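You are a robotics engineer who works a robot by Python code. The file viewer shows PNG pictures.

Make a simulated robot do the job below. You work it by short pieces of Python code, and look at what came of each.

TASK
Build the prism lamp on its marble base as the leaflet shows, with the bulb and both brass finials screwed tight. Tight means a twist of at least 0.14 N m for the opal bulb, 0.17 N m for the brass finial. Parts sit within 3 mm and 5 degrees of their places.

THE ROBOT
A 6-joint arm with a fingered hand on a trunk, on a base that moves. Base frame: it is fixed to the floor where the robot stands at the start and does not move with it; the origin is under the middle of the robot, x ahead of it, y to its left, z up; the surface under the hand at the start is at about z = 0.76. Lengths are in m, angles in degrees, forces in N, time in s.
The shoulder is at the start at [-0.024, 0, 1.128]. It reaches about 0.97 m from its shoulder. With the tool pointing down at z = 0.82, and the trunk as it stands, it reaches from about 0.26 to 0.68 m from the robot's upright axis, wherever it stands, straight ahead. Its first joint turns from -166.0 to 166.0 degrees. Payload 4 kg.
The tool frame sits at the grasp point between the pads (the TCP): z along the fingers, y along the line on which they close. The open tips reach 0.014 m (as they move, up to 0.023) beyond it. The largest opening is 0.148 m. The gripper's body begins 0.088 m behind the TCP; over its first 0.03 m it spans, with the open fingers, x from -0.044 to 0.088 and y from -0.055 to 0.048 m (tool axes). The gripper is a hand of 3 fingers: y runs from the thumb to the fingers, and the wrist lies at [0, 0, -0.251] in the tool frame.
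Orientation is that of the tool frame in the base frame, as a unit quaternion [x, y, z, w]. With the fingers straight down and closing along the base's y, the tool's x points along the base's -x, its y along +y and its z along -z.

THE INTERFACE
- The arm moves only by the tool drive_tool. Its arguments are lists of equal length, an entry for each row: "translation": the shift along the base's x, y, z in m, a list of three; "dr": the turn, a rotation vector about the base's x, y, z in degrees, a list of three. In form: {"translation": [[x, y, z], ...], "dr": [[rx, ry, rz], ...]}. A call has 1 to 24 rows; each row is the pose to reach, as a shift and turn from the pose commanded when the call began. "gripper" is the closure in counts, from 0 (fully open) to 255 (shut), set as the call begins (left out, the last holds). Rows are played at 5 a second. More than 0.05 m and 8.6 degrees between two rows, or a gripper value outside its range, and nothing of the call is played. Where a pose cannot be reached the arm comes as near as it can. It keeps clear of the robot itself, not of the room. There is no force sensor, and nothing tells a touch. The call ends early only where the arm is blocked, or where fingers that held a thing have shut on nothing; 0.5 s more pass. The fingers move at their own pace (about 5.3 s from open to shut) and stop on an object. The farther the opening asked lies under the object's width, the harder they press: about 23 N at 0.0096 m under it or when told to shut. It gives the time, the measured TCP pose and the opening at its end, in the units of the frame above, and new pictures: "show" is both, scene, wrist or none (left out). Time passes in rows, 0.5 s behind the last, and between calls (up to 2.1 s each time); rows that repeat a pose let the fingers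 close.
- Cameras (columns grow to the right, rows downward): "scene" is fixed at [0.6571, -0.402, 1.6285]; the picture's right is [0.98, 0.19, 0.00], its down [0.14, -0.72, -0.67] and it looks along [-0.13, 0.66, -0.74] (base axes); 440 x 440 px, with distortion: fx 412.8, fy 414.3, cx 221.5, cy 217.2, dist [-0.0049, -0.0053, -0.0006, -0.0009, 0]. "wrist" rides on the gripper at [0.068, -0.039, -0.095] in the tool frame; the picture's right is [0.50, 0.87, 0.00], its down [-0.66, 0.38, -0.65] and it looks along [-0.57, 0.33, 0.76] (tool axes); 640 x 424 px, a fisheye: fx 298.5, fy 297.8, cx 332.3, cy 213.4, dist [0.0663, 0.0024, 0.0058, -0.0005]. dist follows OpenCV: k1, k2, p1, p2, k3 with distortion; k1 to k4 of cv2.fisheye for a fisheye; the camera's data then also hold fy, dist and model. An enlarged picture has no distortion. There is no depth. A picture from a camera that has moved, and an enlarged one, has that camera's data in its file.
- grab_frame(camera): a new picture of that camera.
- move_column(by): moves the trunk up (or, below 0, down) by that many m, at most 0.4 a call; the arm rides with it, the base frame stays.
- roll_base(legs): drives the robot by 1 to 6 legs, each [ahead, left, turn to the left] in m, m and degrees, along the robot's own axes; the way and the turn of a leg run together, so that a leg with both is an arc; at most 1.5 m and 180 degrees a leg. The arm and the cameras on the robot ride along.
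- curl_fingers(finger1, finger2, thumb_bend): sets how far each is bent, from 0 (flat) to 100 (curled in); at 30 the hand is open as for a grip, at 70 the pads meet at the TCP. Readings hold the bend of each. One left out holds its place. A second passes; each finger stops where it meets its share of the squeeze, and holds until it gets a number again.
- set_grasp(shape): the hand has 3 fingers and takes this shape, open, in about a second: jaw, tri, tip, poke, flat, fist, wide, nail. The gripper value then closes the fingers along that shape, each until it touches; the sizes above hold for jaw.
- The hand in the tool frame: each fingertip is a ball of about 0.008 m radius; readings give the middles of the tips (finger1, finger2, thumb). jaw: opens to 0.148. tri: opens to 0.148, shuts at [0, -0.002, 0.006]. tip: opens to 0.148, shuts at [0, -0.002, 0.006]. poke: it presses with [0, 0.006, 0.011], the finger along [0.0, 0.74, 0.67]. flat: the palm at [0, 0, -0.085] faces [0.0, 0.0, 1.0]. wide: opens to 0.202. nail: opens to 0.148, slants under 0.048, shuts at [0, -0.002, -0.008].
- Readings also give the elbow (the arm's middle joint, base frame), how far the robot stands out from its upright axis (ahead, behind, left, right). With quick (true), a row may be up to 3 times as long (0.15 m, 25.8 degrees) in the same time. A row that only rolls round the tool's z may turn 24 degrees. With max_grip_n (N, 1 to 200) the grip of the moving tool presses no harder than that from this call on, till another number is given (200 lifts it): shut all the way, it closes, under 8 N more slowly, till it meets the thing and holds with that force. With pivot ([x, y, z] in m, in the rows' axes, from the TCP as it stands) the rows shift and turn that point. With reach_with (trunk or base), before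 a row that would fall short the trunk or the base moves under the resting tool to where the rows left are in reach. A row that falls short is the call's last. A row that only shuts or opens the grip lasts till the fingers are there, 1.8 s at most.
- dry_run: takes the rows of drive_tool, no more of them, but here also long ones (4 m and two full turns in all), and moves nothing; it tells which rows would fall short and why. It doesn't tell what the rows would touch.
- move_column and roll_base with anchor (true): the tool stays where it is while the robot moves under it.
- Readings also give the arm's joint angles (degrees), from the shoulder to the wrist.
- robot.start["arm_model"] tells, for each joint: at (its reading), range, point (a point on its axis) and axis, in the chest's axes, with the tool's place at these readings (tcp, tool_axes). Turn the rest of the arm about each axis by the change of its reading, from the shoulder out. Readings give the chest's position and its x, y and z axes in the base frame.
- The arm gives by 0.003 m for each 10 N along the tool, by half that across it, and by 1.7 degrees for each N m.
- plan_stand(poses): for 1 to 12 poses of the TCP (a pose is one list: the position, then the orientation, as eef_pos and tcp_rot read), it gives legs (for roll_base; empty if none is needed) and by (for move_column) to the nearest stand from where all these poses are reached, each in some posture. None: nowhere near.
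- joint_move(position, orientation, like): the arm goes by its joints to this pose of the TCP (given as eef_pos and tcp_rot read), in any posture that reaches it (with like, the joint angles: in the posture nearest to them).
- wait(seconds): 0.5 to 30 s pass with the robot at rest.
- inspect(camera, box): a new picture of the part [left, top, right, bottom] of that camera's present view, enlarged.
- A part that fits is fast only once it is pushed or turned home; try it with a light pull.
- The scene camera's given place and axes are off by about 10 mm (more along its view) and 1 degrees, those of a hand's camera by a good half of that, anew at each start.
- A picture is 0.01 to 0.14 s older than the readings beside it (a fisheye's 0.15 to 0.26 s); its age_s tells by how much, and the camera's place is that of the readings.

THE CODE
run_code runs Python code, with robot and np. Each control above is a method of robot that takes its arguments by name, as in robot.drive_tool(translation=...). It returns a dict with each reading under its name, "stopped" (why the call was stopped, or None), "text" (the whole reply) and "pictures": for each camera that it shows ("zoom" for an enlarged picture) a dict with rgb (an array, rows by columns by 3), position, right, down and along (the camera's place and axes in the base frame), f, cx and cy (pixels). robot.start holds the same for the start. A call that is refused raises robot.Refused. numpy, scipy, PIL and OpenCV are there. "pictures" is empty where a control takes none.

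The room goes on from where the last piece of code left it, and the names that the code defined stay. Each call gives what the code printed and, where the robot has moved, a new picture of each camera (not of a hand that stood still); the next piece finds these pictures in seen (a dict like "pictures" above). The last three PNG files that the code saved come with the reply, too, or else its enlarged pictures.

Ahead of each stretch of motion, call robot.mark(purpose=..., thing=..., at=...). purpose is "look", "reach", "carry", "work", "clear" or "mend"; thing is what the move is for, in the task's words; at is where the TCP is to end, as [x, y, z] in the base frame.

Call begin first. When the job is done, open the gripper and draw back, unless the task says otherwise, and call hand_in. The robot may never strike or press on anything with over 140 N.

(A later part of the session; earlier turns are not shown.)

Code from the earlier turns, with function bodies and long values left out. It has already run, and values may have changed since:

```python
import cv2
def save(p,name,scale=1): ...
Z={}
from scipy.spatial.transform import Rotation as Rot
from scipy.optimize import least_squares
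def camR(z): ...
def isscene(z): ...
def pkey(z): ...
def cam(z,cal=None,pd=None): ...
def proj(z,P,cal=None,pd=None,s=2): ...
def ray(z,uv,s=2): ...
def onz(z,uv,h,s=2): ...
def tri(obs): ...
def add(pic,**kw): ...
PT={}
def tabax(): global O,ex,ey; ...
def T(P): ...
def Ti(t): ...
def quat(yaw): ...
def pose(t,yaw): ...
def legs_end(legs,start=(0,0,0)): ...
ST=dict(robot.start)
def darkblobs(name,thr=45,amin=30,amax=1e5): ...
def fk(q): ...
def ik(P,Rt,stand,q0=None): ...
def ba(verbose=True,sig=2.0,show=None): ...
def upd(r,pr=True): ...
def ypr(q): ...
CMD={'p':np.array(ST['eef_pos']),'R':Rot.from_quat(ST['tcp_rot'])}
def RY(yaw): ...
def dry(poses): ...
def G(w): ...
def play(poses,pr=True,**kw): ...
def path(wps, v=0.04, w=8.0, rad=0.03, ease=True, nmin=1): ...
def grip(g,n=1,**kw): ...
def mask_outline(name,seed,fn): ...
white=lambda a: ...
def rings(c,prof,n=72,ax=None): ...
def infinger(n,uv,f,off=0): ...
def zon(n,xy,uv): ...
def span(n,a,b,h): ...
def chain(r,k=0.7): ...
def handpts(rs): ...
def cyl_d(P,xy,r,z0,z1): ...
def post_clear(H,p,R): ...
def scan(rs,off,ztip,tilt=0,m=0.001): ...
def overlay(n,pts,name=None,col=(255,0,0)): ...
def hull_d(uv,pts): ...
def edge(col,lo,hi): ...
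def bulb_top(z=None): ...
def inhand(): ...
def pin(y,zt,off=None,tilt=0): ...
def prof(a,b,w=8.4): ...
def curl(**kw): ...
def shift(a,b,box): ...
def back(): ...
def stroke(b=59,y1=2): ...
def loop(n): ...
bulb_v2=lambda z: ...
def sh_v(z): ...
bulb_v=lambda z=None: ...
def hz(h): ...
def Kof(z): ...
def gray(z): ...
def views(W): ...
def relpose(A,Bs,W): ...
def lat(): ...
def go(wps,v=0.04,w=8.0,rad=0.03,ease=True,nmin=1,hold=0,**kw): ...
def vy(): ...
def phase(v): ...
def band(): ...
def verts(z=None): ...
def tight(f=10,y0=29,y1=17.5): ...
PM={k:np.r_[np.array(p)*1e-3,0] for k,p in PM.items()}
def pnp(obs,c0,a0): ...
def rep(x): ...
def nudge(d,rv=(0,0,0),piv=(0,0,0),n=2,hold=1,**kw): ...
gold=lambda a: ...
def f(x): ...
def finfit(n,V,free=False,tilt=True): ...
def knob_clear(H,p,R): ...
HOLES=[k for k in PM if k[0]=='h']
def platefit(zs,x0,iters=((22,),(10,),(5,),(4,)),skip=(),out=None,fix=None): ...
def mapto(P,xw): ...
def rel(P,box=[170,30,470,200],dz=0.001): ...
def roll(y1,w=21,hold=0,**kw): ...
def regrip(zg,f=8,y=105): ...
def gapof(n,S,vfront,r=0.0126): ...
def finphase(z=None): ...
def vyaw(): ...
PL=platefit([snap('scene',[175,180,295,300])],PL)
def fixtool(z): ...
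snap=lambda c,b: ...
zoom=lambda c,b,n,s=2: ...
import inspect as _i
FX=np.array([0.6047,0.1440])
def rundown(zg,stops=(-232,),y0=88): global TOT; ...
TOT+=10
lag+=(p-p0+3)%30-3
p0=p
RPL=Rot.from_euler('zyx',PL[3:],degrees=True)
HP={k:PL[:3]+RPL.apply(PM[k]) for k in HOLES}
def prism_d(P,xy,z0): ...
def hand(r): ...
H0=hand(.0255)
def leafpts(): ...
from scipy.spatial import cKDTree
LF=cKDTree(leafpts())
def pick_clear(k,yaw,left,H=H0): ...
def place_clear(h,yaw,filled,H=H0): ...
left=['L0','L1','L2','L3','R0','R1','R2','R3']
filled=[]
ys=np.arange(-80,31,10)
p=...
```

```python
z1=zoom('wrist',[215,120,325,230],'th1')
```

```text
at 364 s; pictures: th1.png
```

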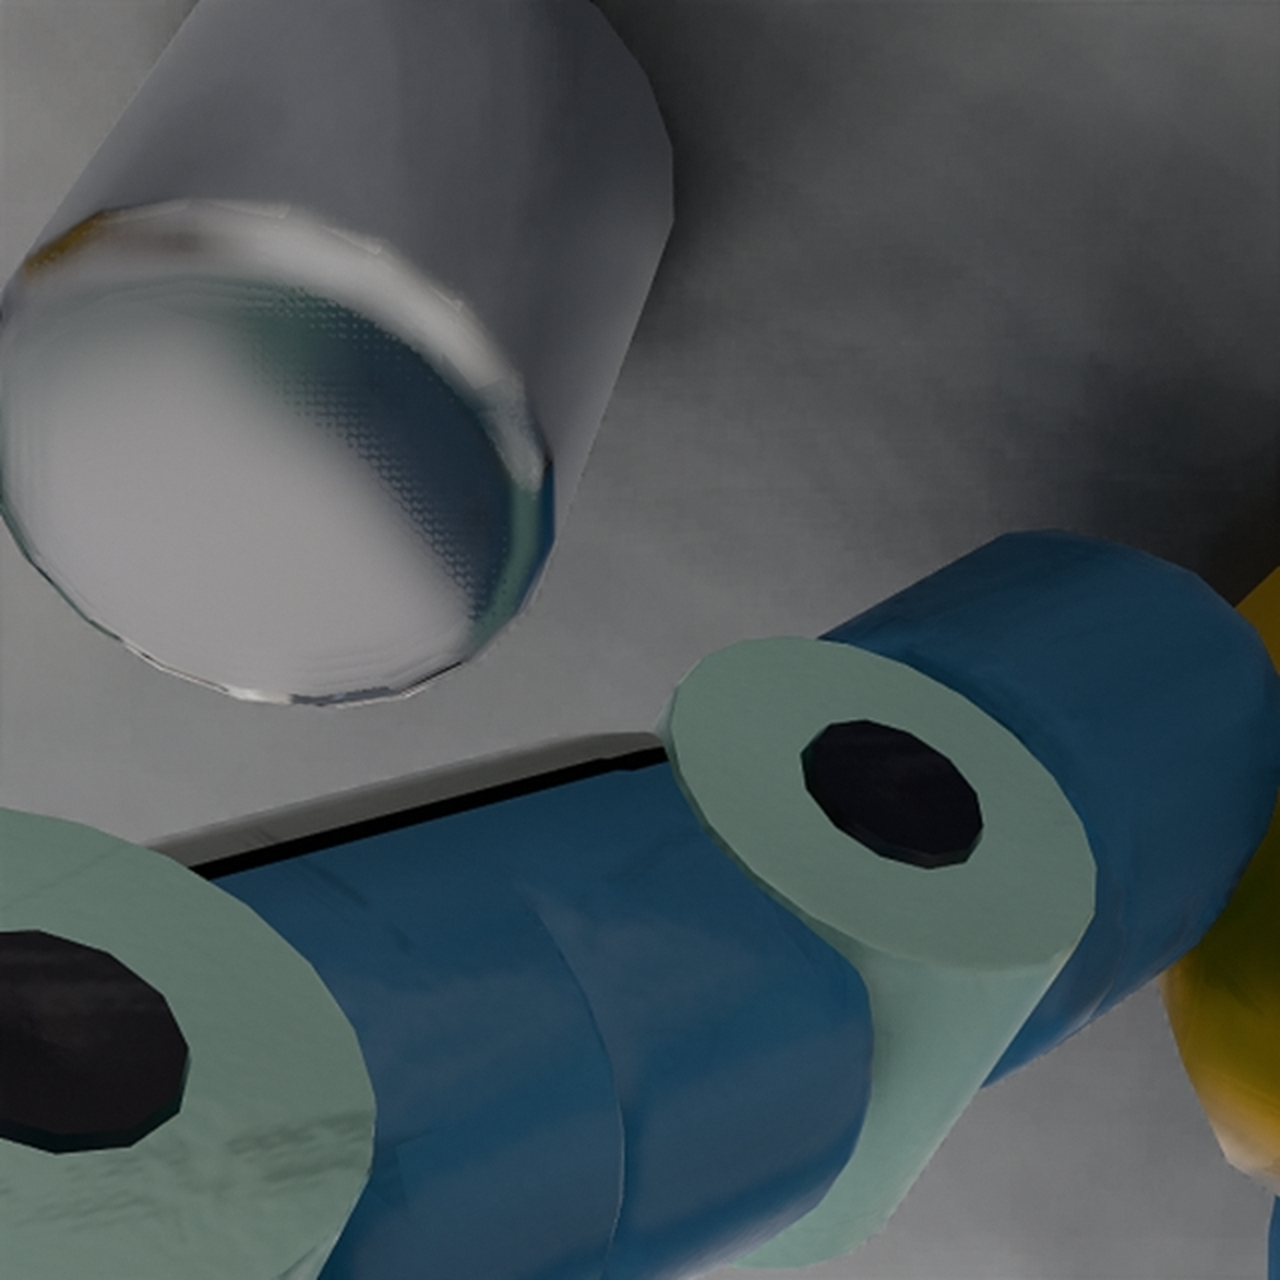

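```python
robot.mark(purpose='clear',thing='brass finial',at=[0.6047,0.144,1.02])
grip(G(0.029),pr=False)
robot.mark(purpose='reach',thing='orange prism',at=[*PT['L0'][:2],0.935])
P=path([np.r_[FX,1.035,-124],np.r_[PT['L0'][:2],1.02,-25],np.r_[PT['L0'][:2],0.968,-25]],v=.045,w=8.4,rad=.03)
print(np.round(P,3))
play([(p[:3],RY(p[3])) for p in P[:1]],pr=False) if False else None
r=go([np.r_[FX,1.035,-124],np.r_[PT['L0'][:2],1.02,-25],np.r_[PT['L0'][:2],0.968,-25]],v=.045,w=8.4,rad=.03,hold=2)
z1=zoom('wrist',[140,0,540,300],'p1w')
z2=zoom('scene',[170,105,250,185],'p1s')
```

```text
[[   0.605    0.144    0.995 -124.   ]
 [   0.601    0.15     1.027 -122.291]
 [   0.587    0.178    1.034 -114.388]
 [   0.572    0.206    1.032 -106.471]
 [   0.557    0.234    1.031  -98.554]
 [   0.542    0.262    1.03   -90.636]
 [   0.527    0.289    1.029  -82.719]
 [   0.512    0.317    1.028  -74.802]
 [   0.497    0.345    1.026  -66.885]
 [   0.482    0.373    1.025  -58.968]
 [   0.467    0.401    1.024  -51.051]
 [   0.452    0.429    1.023  -43.133]
 [   0.437    0.457    1.022  -35.216]
 [   0.422    0.485    1.016  -27.299]
 [   0.418    0.493    0.985  -25.   ]
 [   0.418    0.493    0.968  -25.   ]]
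t 369.8 stop None pos [0.4176, 0.4908, 0.9681] yaw/tilt [-24.93  -0.09  -0.14] w 0.0281 bend [62.0, 62.0, 63.0] q [-20.0, 28.0, 0.0, 95.0, -3.5, 50.1, 3.9]
   err [-0.06 -2.06  0.1  -0.14 -0.09  0.07]
at 370 s; pictures: scene, wrist, p1w.png, p1s.png
```

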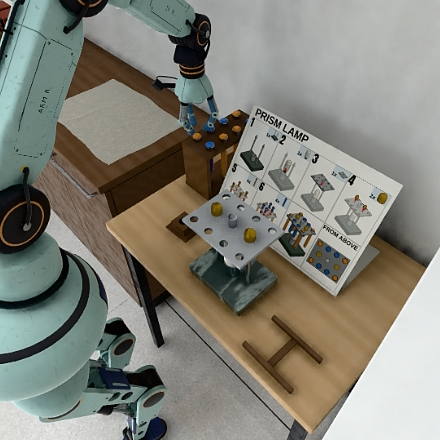

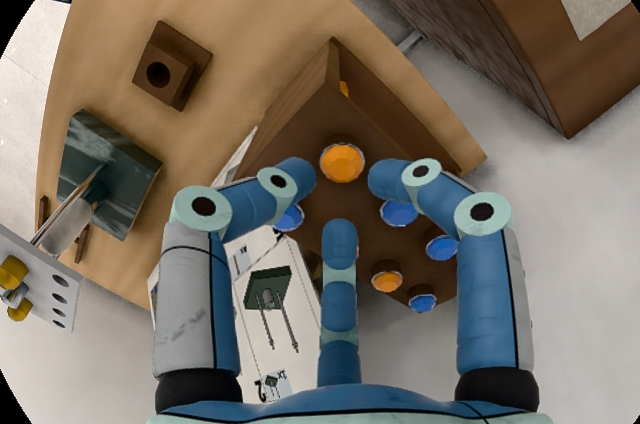

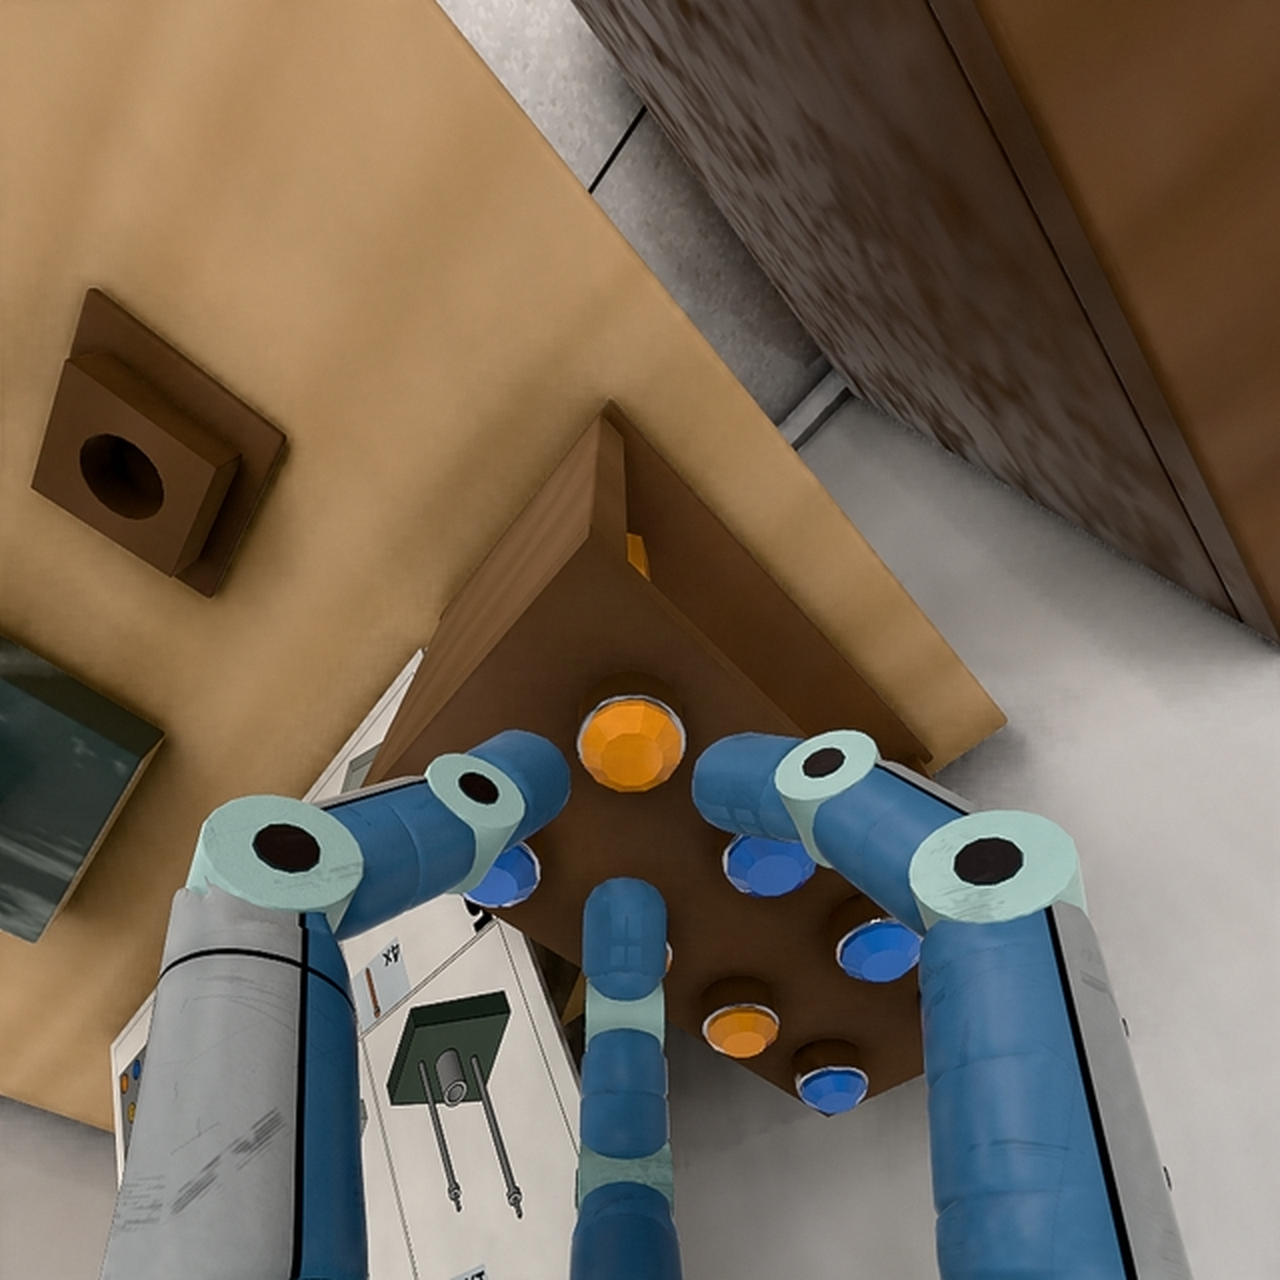

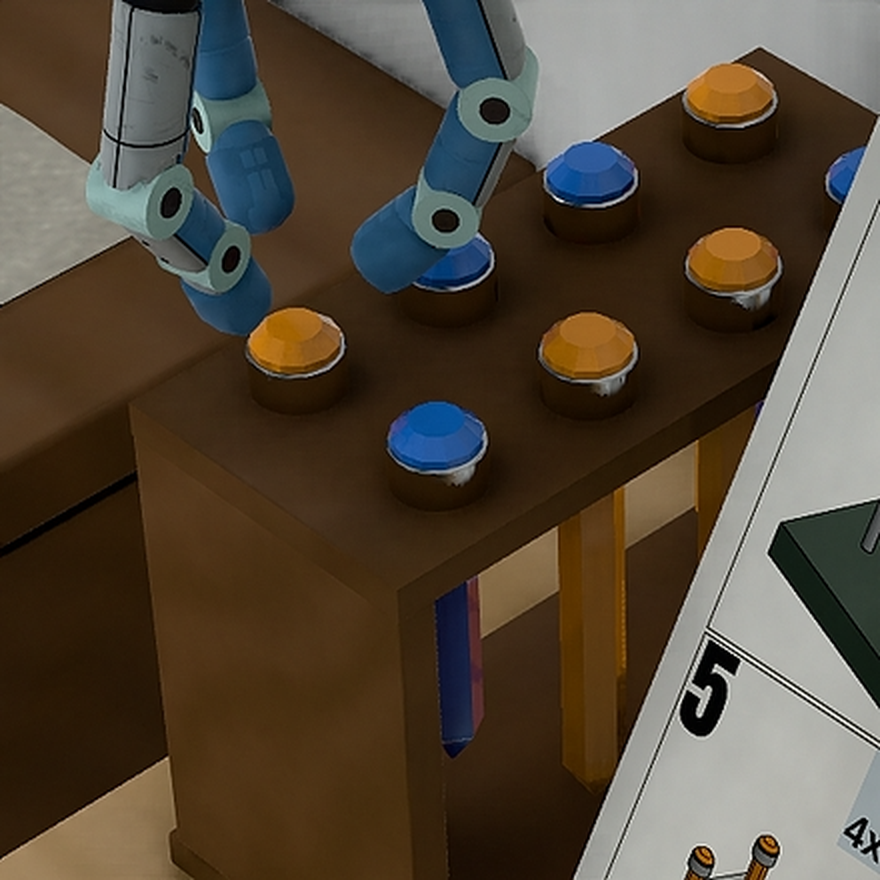

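```python
z1=zoom('wrist',[292,110,392,210],'p1a')
z2=zoom('wrist',[360,190,480,320],'p1b')
z3=zoom('wrist',[250,250,450,400],'p1c')
for n in ('p1a','p1b','p1s'):
    print(n,{k:np.round(proj(n,PT[k])) for k in ['L0','L1','L2','L3','R0','R1','R2','R3']})
print(z1['tcp'],proj('p1c',PT['leafTL']))
```

```text
p1a {'L0': array([644., 798.]), 'L1': array([1382., 1393.]), 'L2': array([1959., 1857.]), 'L3': array([2422., 2231.]), 'R0': array([ -84., 1437.]), 'R1': array([ 634., 1899.]), 'R2': array([1216., 2263.]), 'R3': array([1695., 2557.])}
p1b {'L0': array([-120., -157.]), 'L1': array([418., 276.]), 'L2': array([838., 614.]), 'L3': array([1175.,  886.]), 'R0': array([-650.,  308.]), 'R1': array([-127.,  644.]), 'R2': array([297., 910.]), 'R3': array([ 646., 1124.])}
p1s {'L0': array([296., 327.]), 'L1': array([446., 242.]), 'L2': array([590., 160.]), 'L3': array([729.,  81.]), 'R0': array([434., 421.]), 'R1': array([588., 333.]), 'R2': array([733., 248.]), 'R3': array([870., 167.])}
[0.4186 0.4918 0.9662] [ 730.9093 1250.0289]
at 370 s; pictures: p1a.png, p1b.png, p1c.png
```

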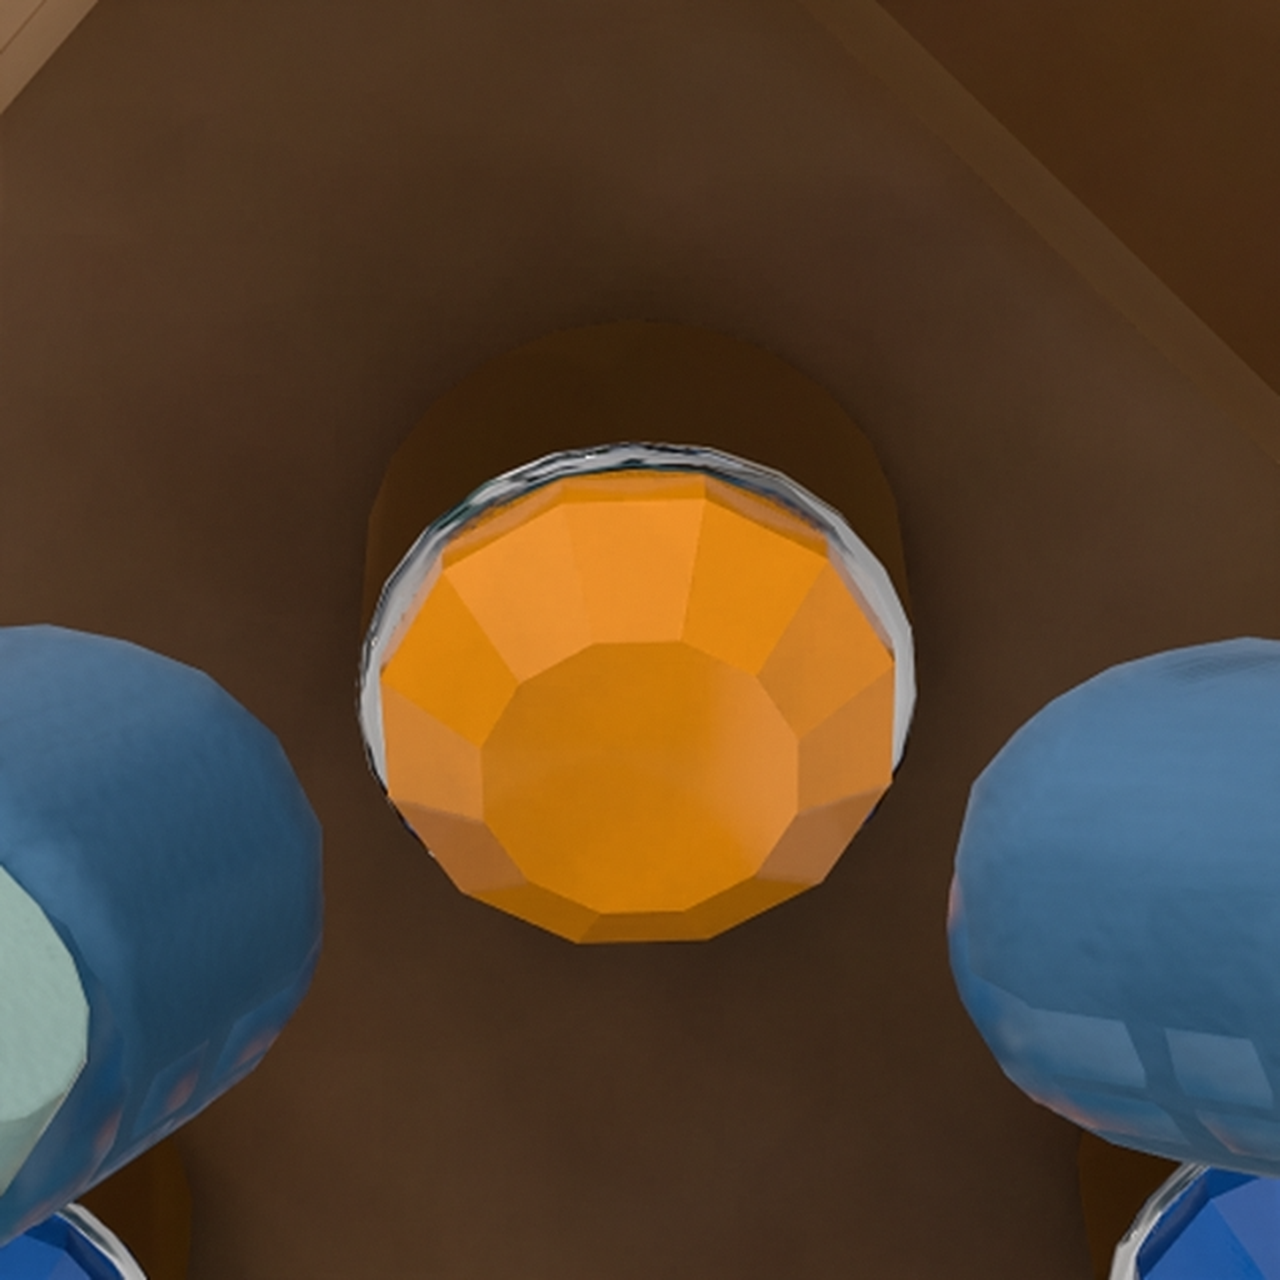

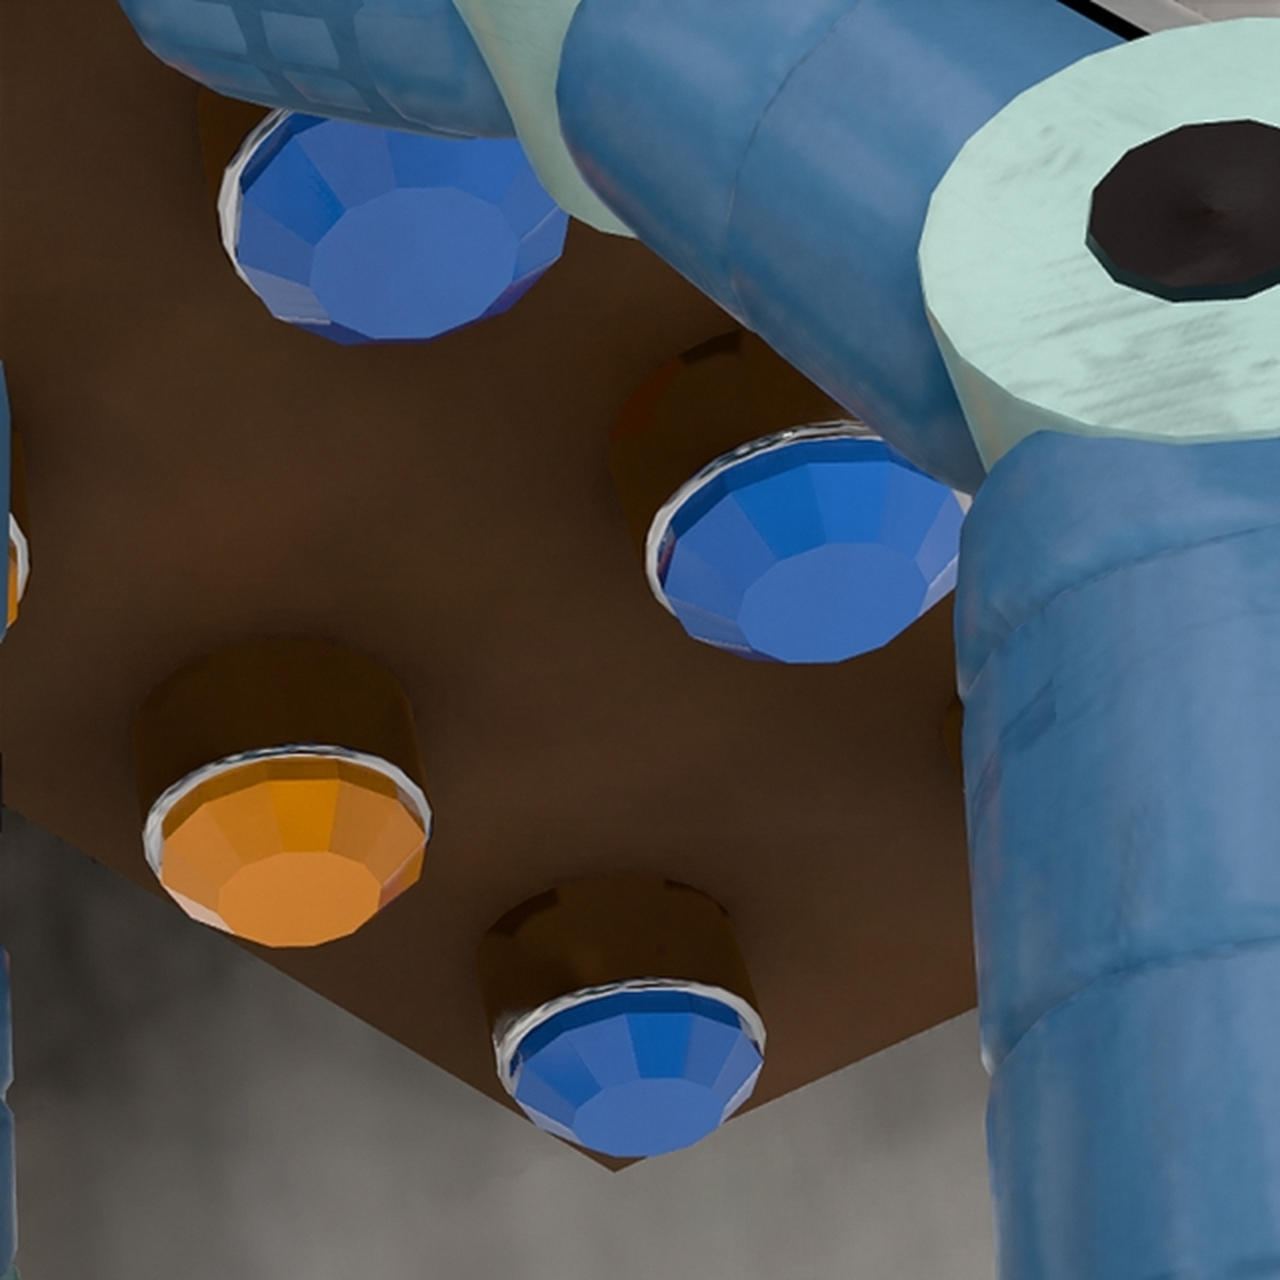

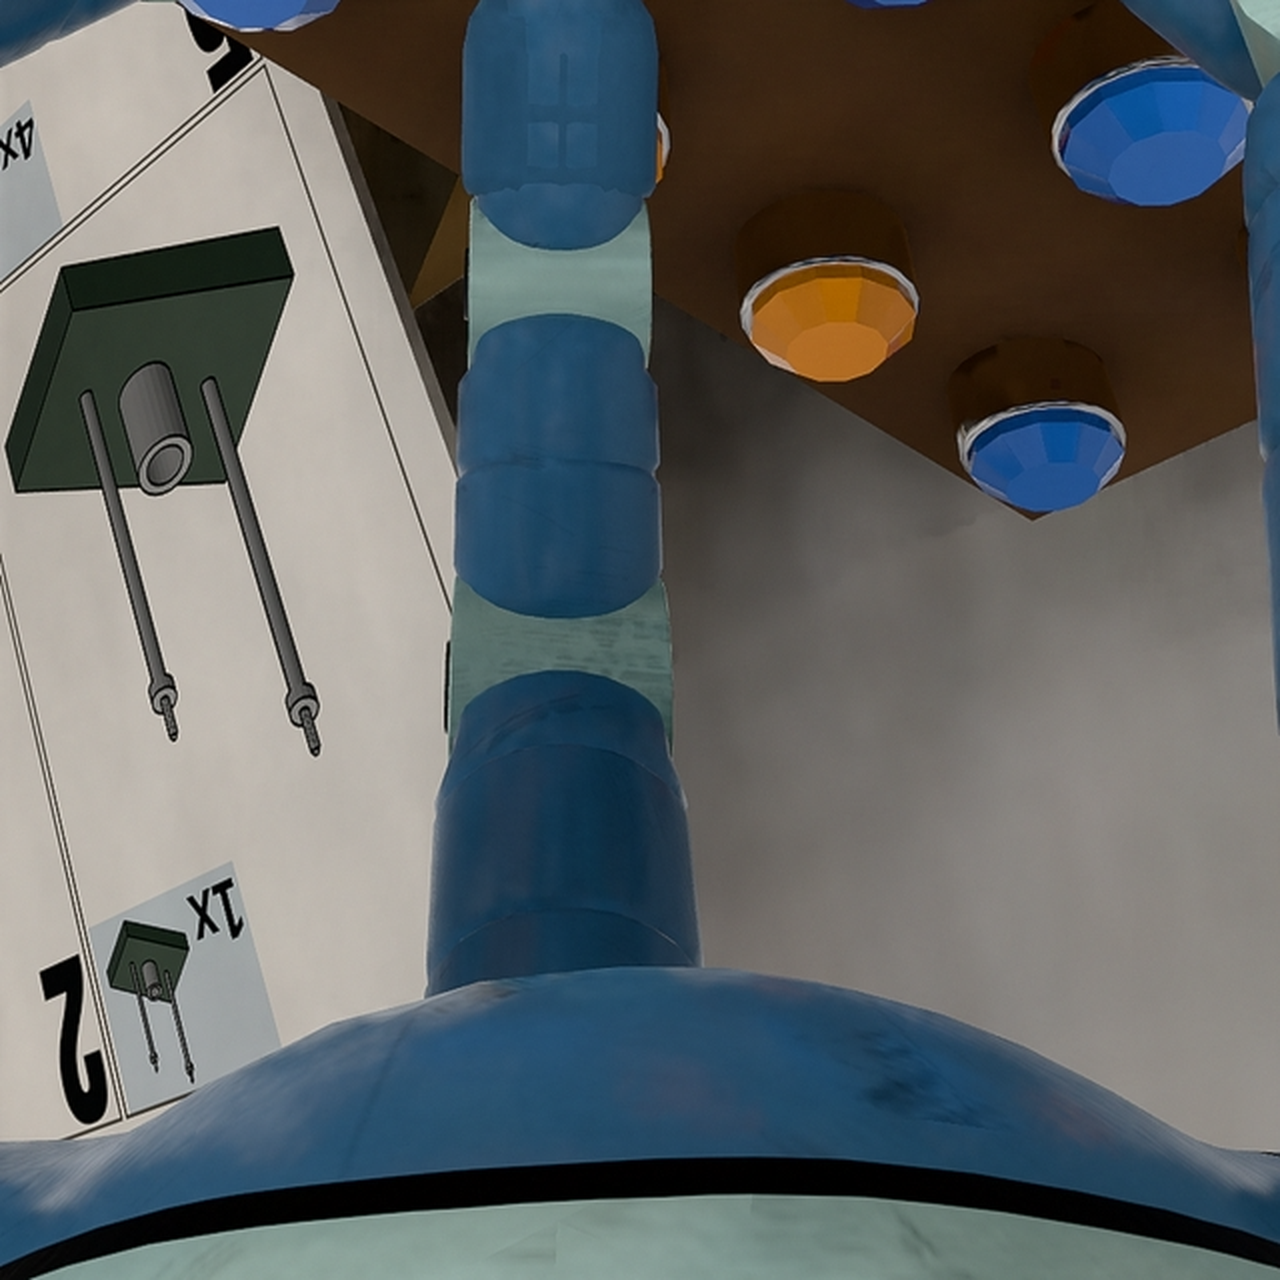

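```python
obs=[('p1a','L0',(640,777)),('p1b','L1',(415,264)),('p1b','L2',(834,603)),('p1b','R2',(300,899)),('p1b','R3',(647,1118))]
s=least_squares(lambda d:np.concatenate([proj(n,PT[k]+d)-uv for n,k,uv in obs]),np.zeros(3),x_scale=.001);print(s.x*1e3,s.fun);dW=s.x
print('tcp rel L0',(Z['p1a']['tcp']-(PT['L0']+dW))*1e3,' cmd rel',(CMD['p']-PT['L0'])*1e3)
top=[(596,643),(680,640),(756,675),(798,738),(798,812),(756,876),(683,911),(597,913),(524,880),(482,819),(480,745),(520,680)]
gir=[(570,502),(704,499),(828,556),(894,660),(892,780),(821,882),(707,939),(578,942),(462,890),(388,795),(381,680),(444,568)]
zt=PT['L0'][2]+dW[2]
def f(x):
    a=x[2]-np.arange(12)*np.pi/6;c=np.r_[x[:2],zt];u=np.c_[np.cos(a),np.sin(a),0*a]
    r=[proj('p1a',c+x[3]*u)-top,proj('p1a',c+x[4]*u-[0,0,x[5]])-gir,proj('p1a',c+x[4]*u[:2]-[0,0,x[6]])-[(570,477),(705,476)]]
    r2=hull_d(proj('p1a',rings(c,[(x[7],-x[8])])),[(640,442),(358,690),(916,690),(440,515),(838,515)])
    r3=hull_d(proj('p1a',rings(c,[(x[7],-x[9])])),[(636,320),(367,520),(900,515)])
    return np.r_[np.concatenate(r).ravel(),r2,r3]
s=least_squares(f,np.r_[PT['L0'][:2],np.radians(-25+210+15),.007,.012,.005,.007,.0125,.008,.019],x_scale=.001);print(s.x[:2],s.x[3:]*1e3,np.std(s.fun))
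print('L0 - tcp',(np.r_[s.x[:2],zt]-Z['p1a']['tcp'])*1e3)
for k,uv in [('R0',(455,757)),('R1',(594,795))]: print(k,zon('p1s',PT[k],uv))
tips=RY(-25).apply(np.array(ST['fingertips']))
print(proj('p1s',tips+CMD['p']))
```

```text
[-0.799  -0.2555 -0.3113] [ 0.3974  0.6993  1.0504 -0.8129  3.4285  0.0446 -4.1858  1.6807 -1.9688 -2.2891]
tcp rel L0 [ 1.762  -0.7813 27.7005]  cmd rel [ 0.      0.     29.1894]
[0.417  0.4926] [ 6.9921 11.3918  3.9934  6.049  12.3229  6.5275 18.0053] 1.9618204905646142
L0 - tcp [ -1.6597   0.7697 -27.7005]
R0 (np.float64(0.8304), np.float64(5.5))
R1 (np.float64(0.7858), np.float64(0.4))
[[255.4046 201.3975]
 [383.3602 251.5417]
 [234.6942 292.7058]]
at 370 s; pictures: none, as the robot has not moved
```

```python
PK=np.r_[PT['L0'][:2]+[-0.0012,0.0005],0.937]
robot.mark(purpose='reach',thing='orange prism',at=PK.tolist())
r=go([np.r_[PK,-25]],v=.015,hold=2,gripper=G(0.035))
z1=zoom('wrist',[285,125,405,245],'p2a')
r=grip(255,max_grip_n=10);print(ST['fingertips'])
z1=zoom('wrist',[285,125,405,245],'p2b')
z2=zoom('scene',[170,105,250,185],'p2s')
```

```text
t 370.9 stop None pos [0.418, 0.4934, 0.9377] yaw/tilt [-24.96  -0.09  -0.14] w 0.0341 bend [61.0, 61.0, 61.0] q [-19.9, 30.9, 0.0, 95.8, -3.6, 46.4, 4.1]
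   err [ 1.54  0.04  0.7  -0.14 -0.09  0.04]
t 372.1 stop None pos [0.4178, 0.4934, 0.9377] yaw/tilt [-24.96   0.02  -0.11] w 0.0194 bend [65.0, 65.0, 65.0] q [-20.0, 30.9, 0.0, 95.8, -3.6, 46.4, 4.1]
   err [ 1.34  0.04  0.7  -0.11  0.02  0.04]
[[0.0148, 0.0091, 0.0058], [-0.0158, 0.0094, 0.0063], [0.0001, -0.0169, 0.0065]]
at 372 s; pictures: scene, wrist, p2a.png, p2b.png, p2s.png
```

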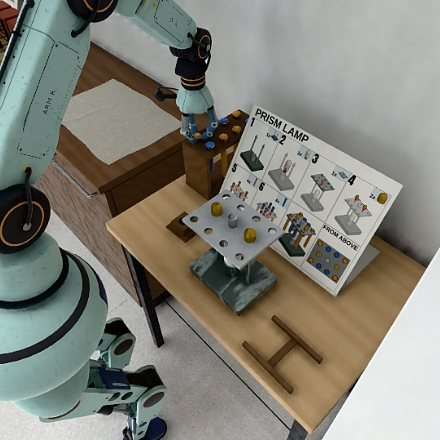

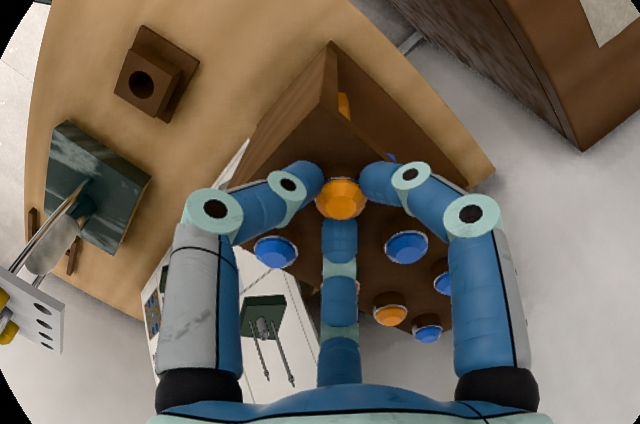

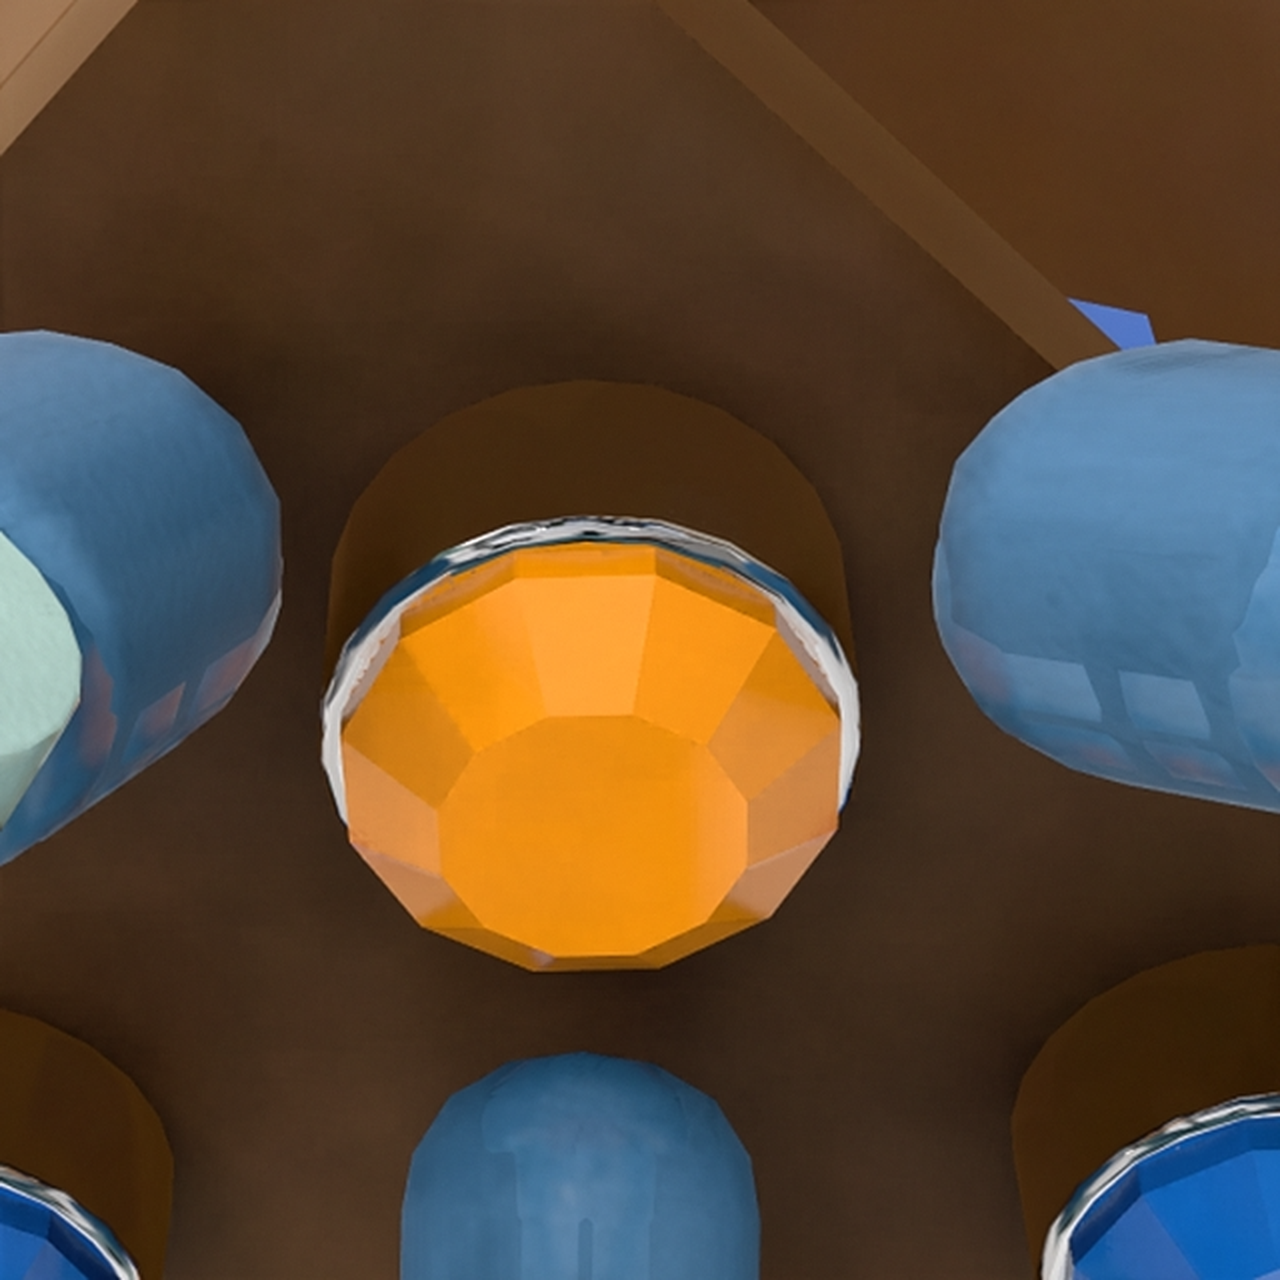

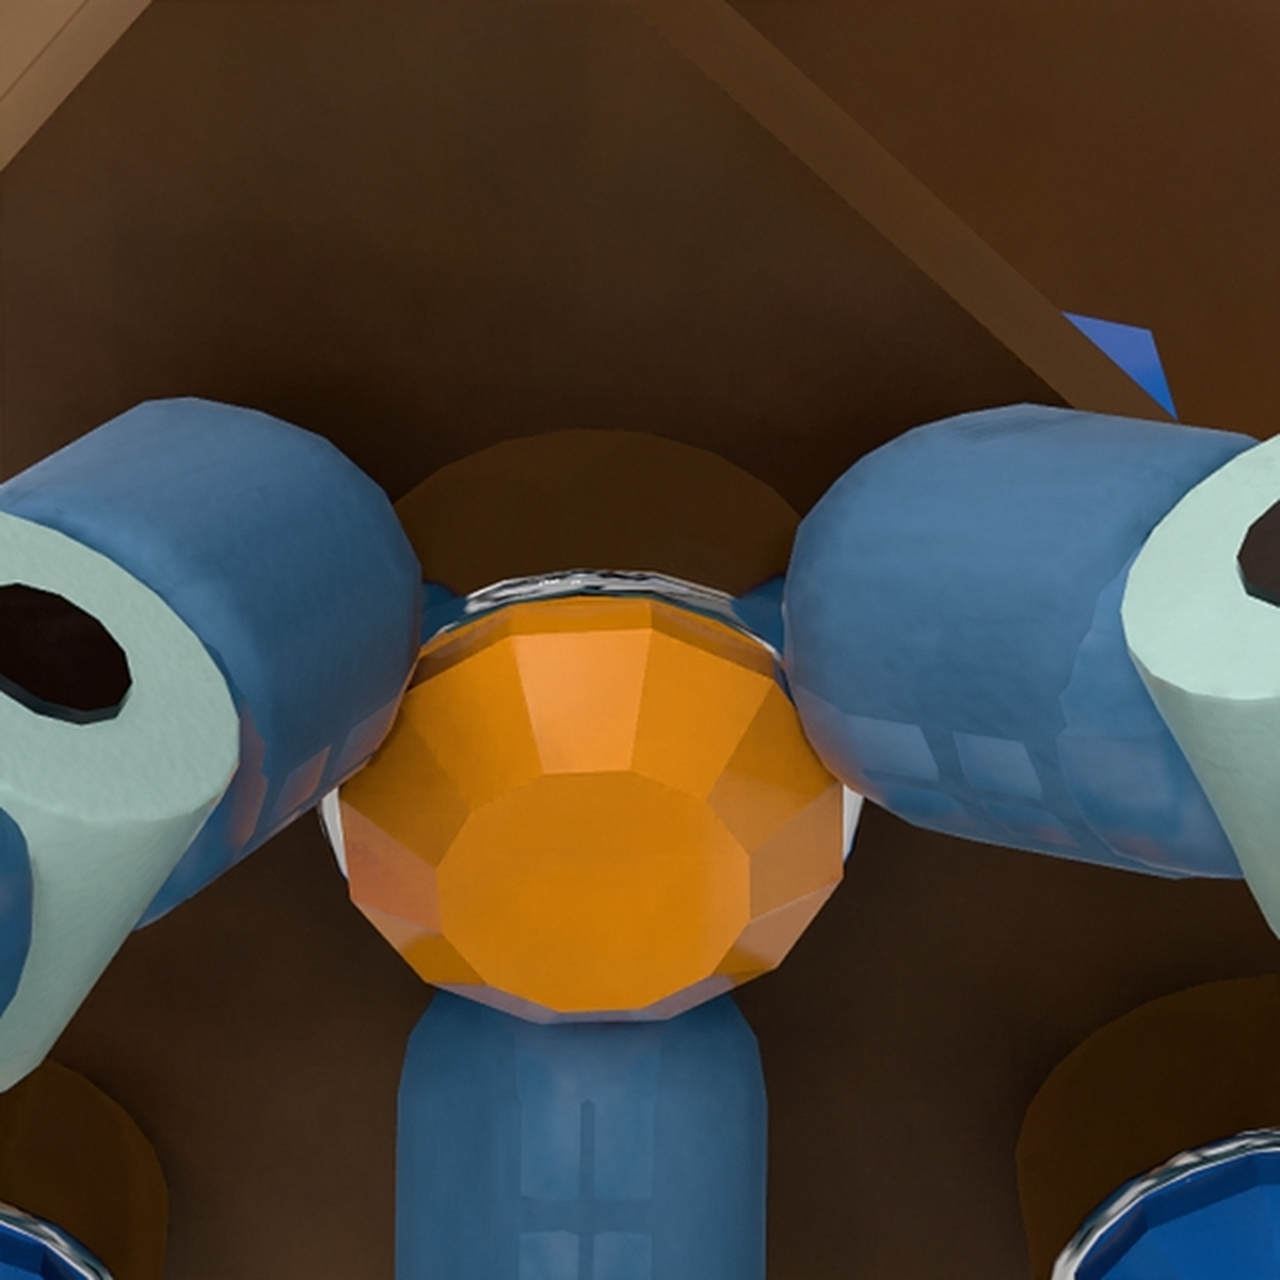

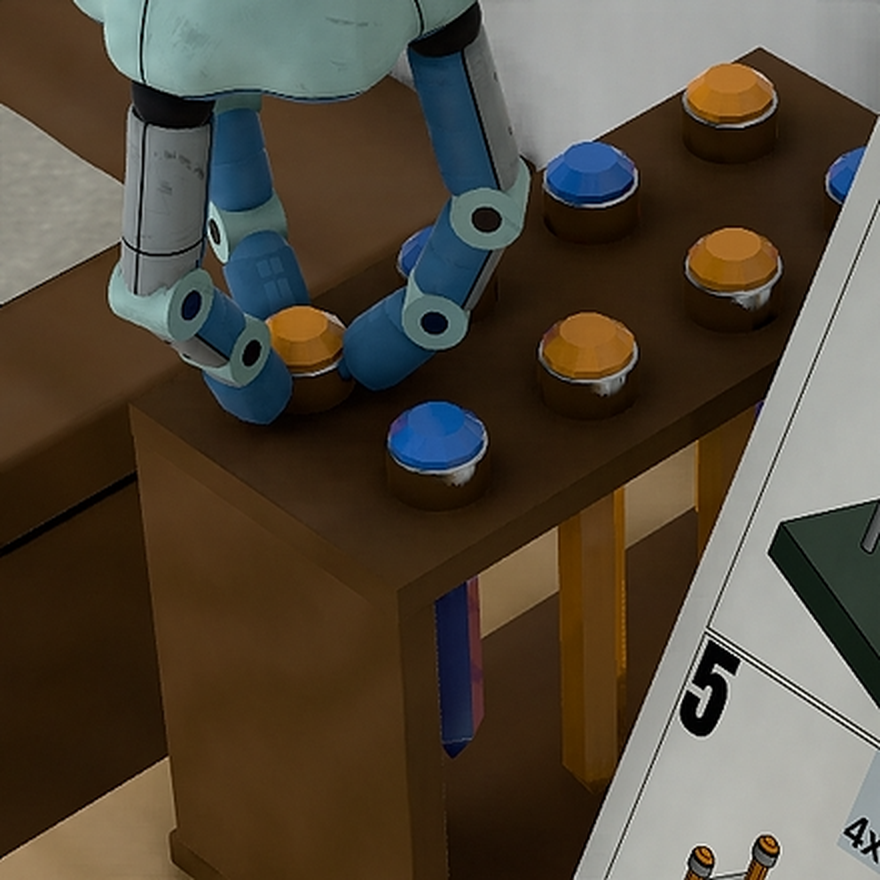

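```python
def axisz(z,uv):
    C,d=ray(z,uv);Ri=z['rot'].inv();Ct=Ri.apply(C-z['tcp']);dt=Ri.apply(d);t=-(Ct[:2]@dt[:2])/(dt[:2]@dt[:2]);return (Ct+t*dt)*1e3
print(axisz(Z['p2b'],(594,891)))
GP=[(.007,0),(.0114,-.004),(.0114,-.006)]
def gmask(a,col):
    a=a.astype(float);R_,G_,B_=a[...,0],a[...,1],a[...,2]
    return (R_>120)&(B_<0.55*R_)&(G_>0.45*R_) if col=='o' else (B_>70)&(B_>1.5*G_)&(B_>1.6*R_)
def gemfit(z,c0,col,fixz=None):
    if isinstance(z,str): z=Z[z]
    m=cv2.morphologyEx(gmask(z['rgb'],col).astype(np.uint8),cv2.MORPH_OPEN,np.ones((5,5)));n,lab=cv2.connectedComponents(m);u,v=proj(z,c0,s=1).round().astype(int)
    assert lab[v,u]>0
    c=max(cv2.findContours((lab==lab[v,u]).astype(np.uint8),cv2.RETR_EXTERNAL,cv2.CHAIN_APPROX_NONE)[0],key=len)[::3,0]
    def f(x):
        p=np.r_[x[:2],x[2] if fixz is None else fixz];return hull_d(proj(z,rings(p,GP,12,Rot.from_rotvec([0,0,x[3]])),s=1),c)+.5
    s=min((least_squares(f,np.r_[c0,a],x_scale=[.001]*3+[.1],loss='cauchy',f_scale=1.5) for a in (0,.17,.35)),key=lambda s:s.cost)
    return np.r_[s.x[:2],s.x[2] if fixz is None else fixz],round(float(np.median(abs(s.fun))),2)
for n in ('p1a','p2a','p2b'):
    z=Z[n];p,e=gemfit(z,PT['L0'],'o');print(n,p,e,z['rot'].inv().apply(p-z['tcp'])*1e3)
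```

```text
[-0.0625 -0.0961 -1.9126]
p1a [0.4164 0.4925 0.9393] 0.61 [ 2.3158 -0.2677 26.8956]
p2a [0.4156 0.4931 0.937 ] 0.94 [ 1.8356 -1.3838 -0.9845]
p2b [0.4172 0.4934 0.9384] 2.15 [ 0.391  -0.422  -2.3923]
at 372 s; pictures: none, as the robot has not moved
```

```python
h='hr3';PH=HP[h][:2]+[-0.0006,-0.0006]
robot.mark(purpose='carry',thing='orange prism',at=[*PH,0.975])
wps=[np.r_[PK[:2],1.135,-25],np.r_[PH,1.16,-25],np.r_[PH,1.122,-25]]
P=path(wps,v=.036,rad=.03);print(len(P));print(np.round(P,3))
r=go(wps,v=.036,rad=.03,hold=2)
print(ST['fingertips'])
z1=zoom('wrist',[285,125,405,245],'p3a')
z1=zoom('wrist',[240,20,440,220],'p3b')
z2=zoom('scene',[180,160,300,280],'p3s')
```

```text
20
[[  0.416   0.493   0.951 -25.   ]
 [  0.416   0.493   0.98  -25.   ]
 [  0.416   0.493   1.015 -25.   ]
 [  0.416   0.493   1.051 -25.   ]
 [  0.416   0.493   1.086 -25.   ]
 [  0.418   0.49    1.121 -25.   ]
 [  0.43    0.463   1.137 -25.   ]
 [  0.444   0.431   1.139 -25.   ]
 [  0.458   0.398   1.141 -25.   ]
 [  0.472   0.366   1.143 -25.   ]
 [  0.487   0.333   1.145 -25.   ]
 [  0.501   0.301   1.147 -25.   ]
 [  0.515   0.268   1.149 -25.   ]
 [  0.529   0.236   1.151 -25.   ]
 [  0.544   0.203   1.153 -25.   ]
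 [  0.558   0.171   1.155 -25.   ]
 [  0.572   0.138   1.157 -25.   ]
 [  0.586   0.106   1.158 -25.   ]
 [  0.591   0.094   1.136 -25.   ]
 [  0.591   0.094   1.122 -25.   ]]
t 376.8 stop None pos [0.5944, 0.0955, 1.1231] yaw/tilt [-24.96   0.02  -0.11] w 0.0192 bend [65.0, 65.0, 65.0] q [36.4, -0.2, 0.0, 111.0, 4.8, 63.2, -56.6]
   err [ 3.26  1.11  1.1  -0.11  0.02  0.04]
[[0.0152, 0.0077, 0.0065], [-0.0145, 0.0095, 0.0047], [0.0002, -0.018, 0.0062]]
at 377 s; pictures: scene, wrist, p3a.png, p3b.png, p3s.png
```

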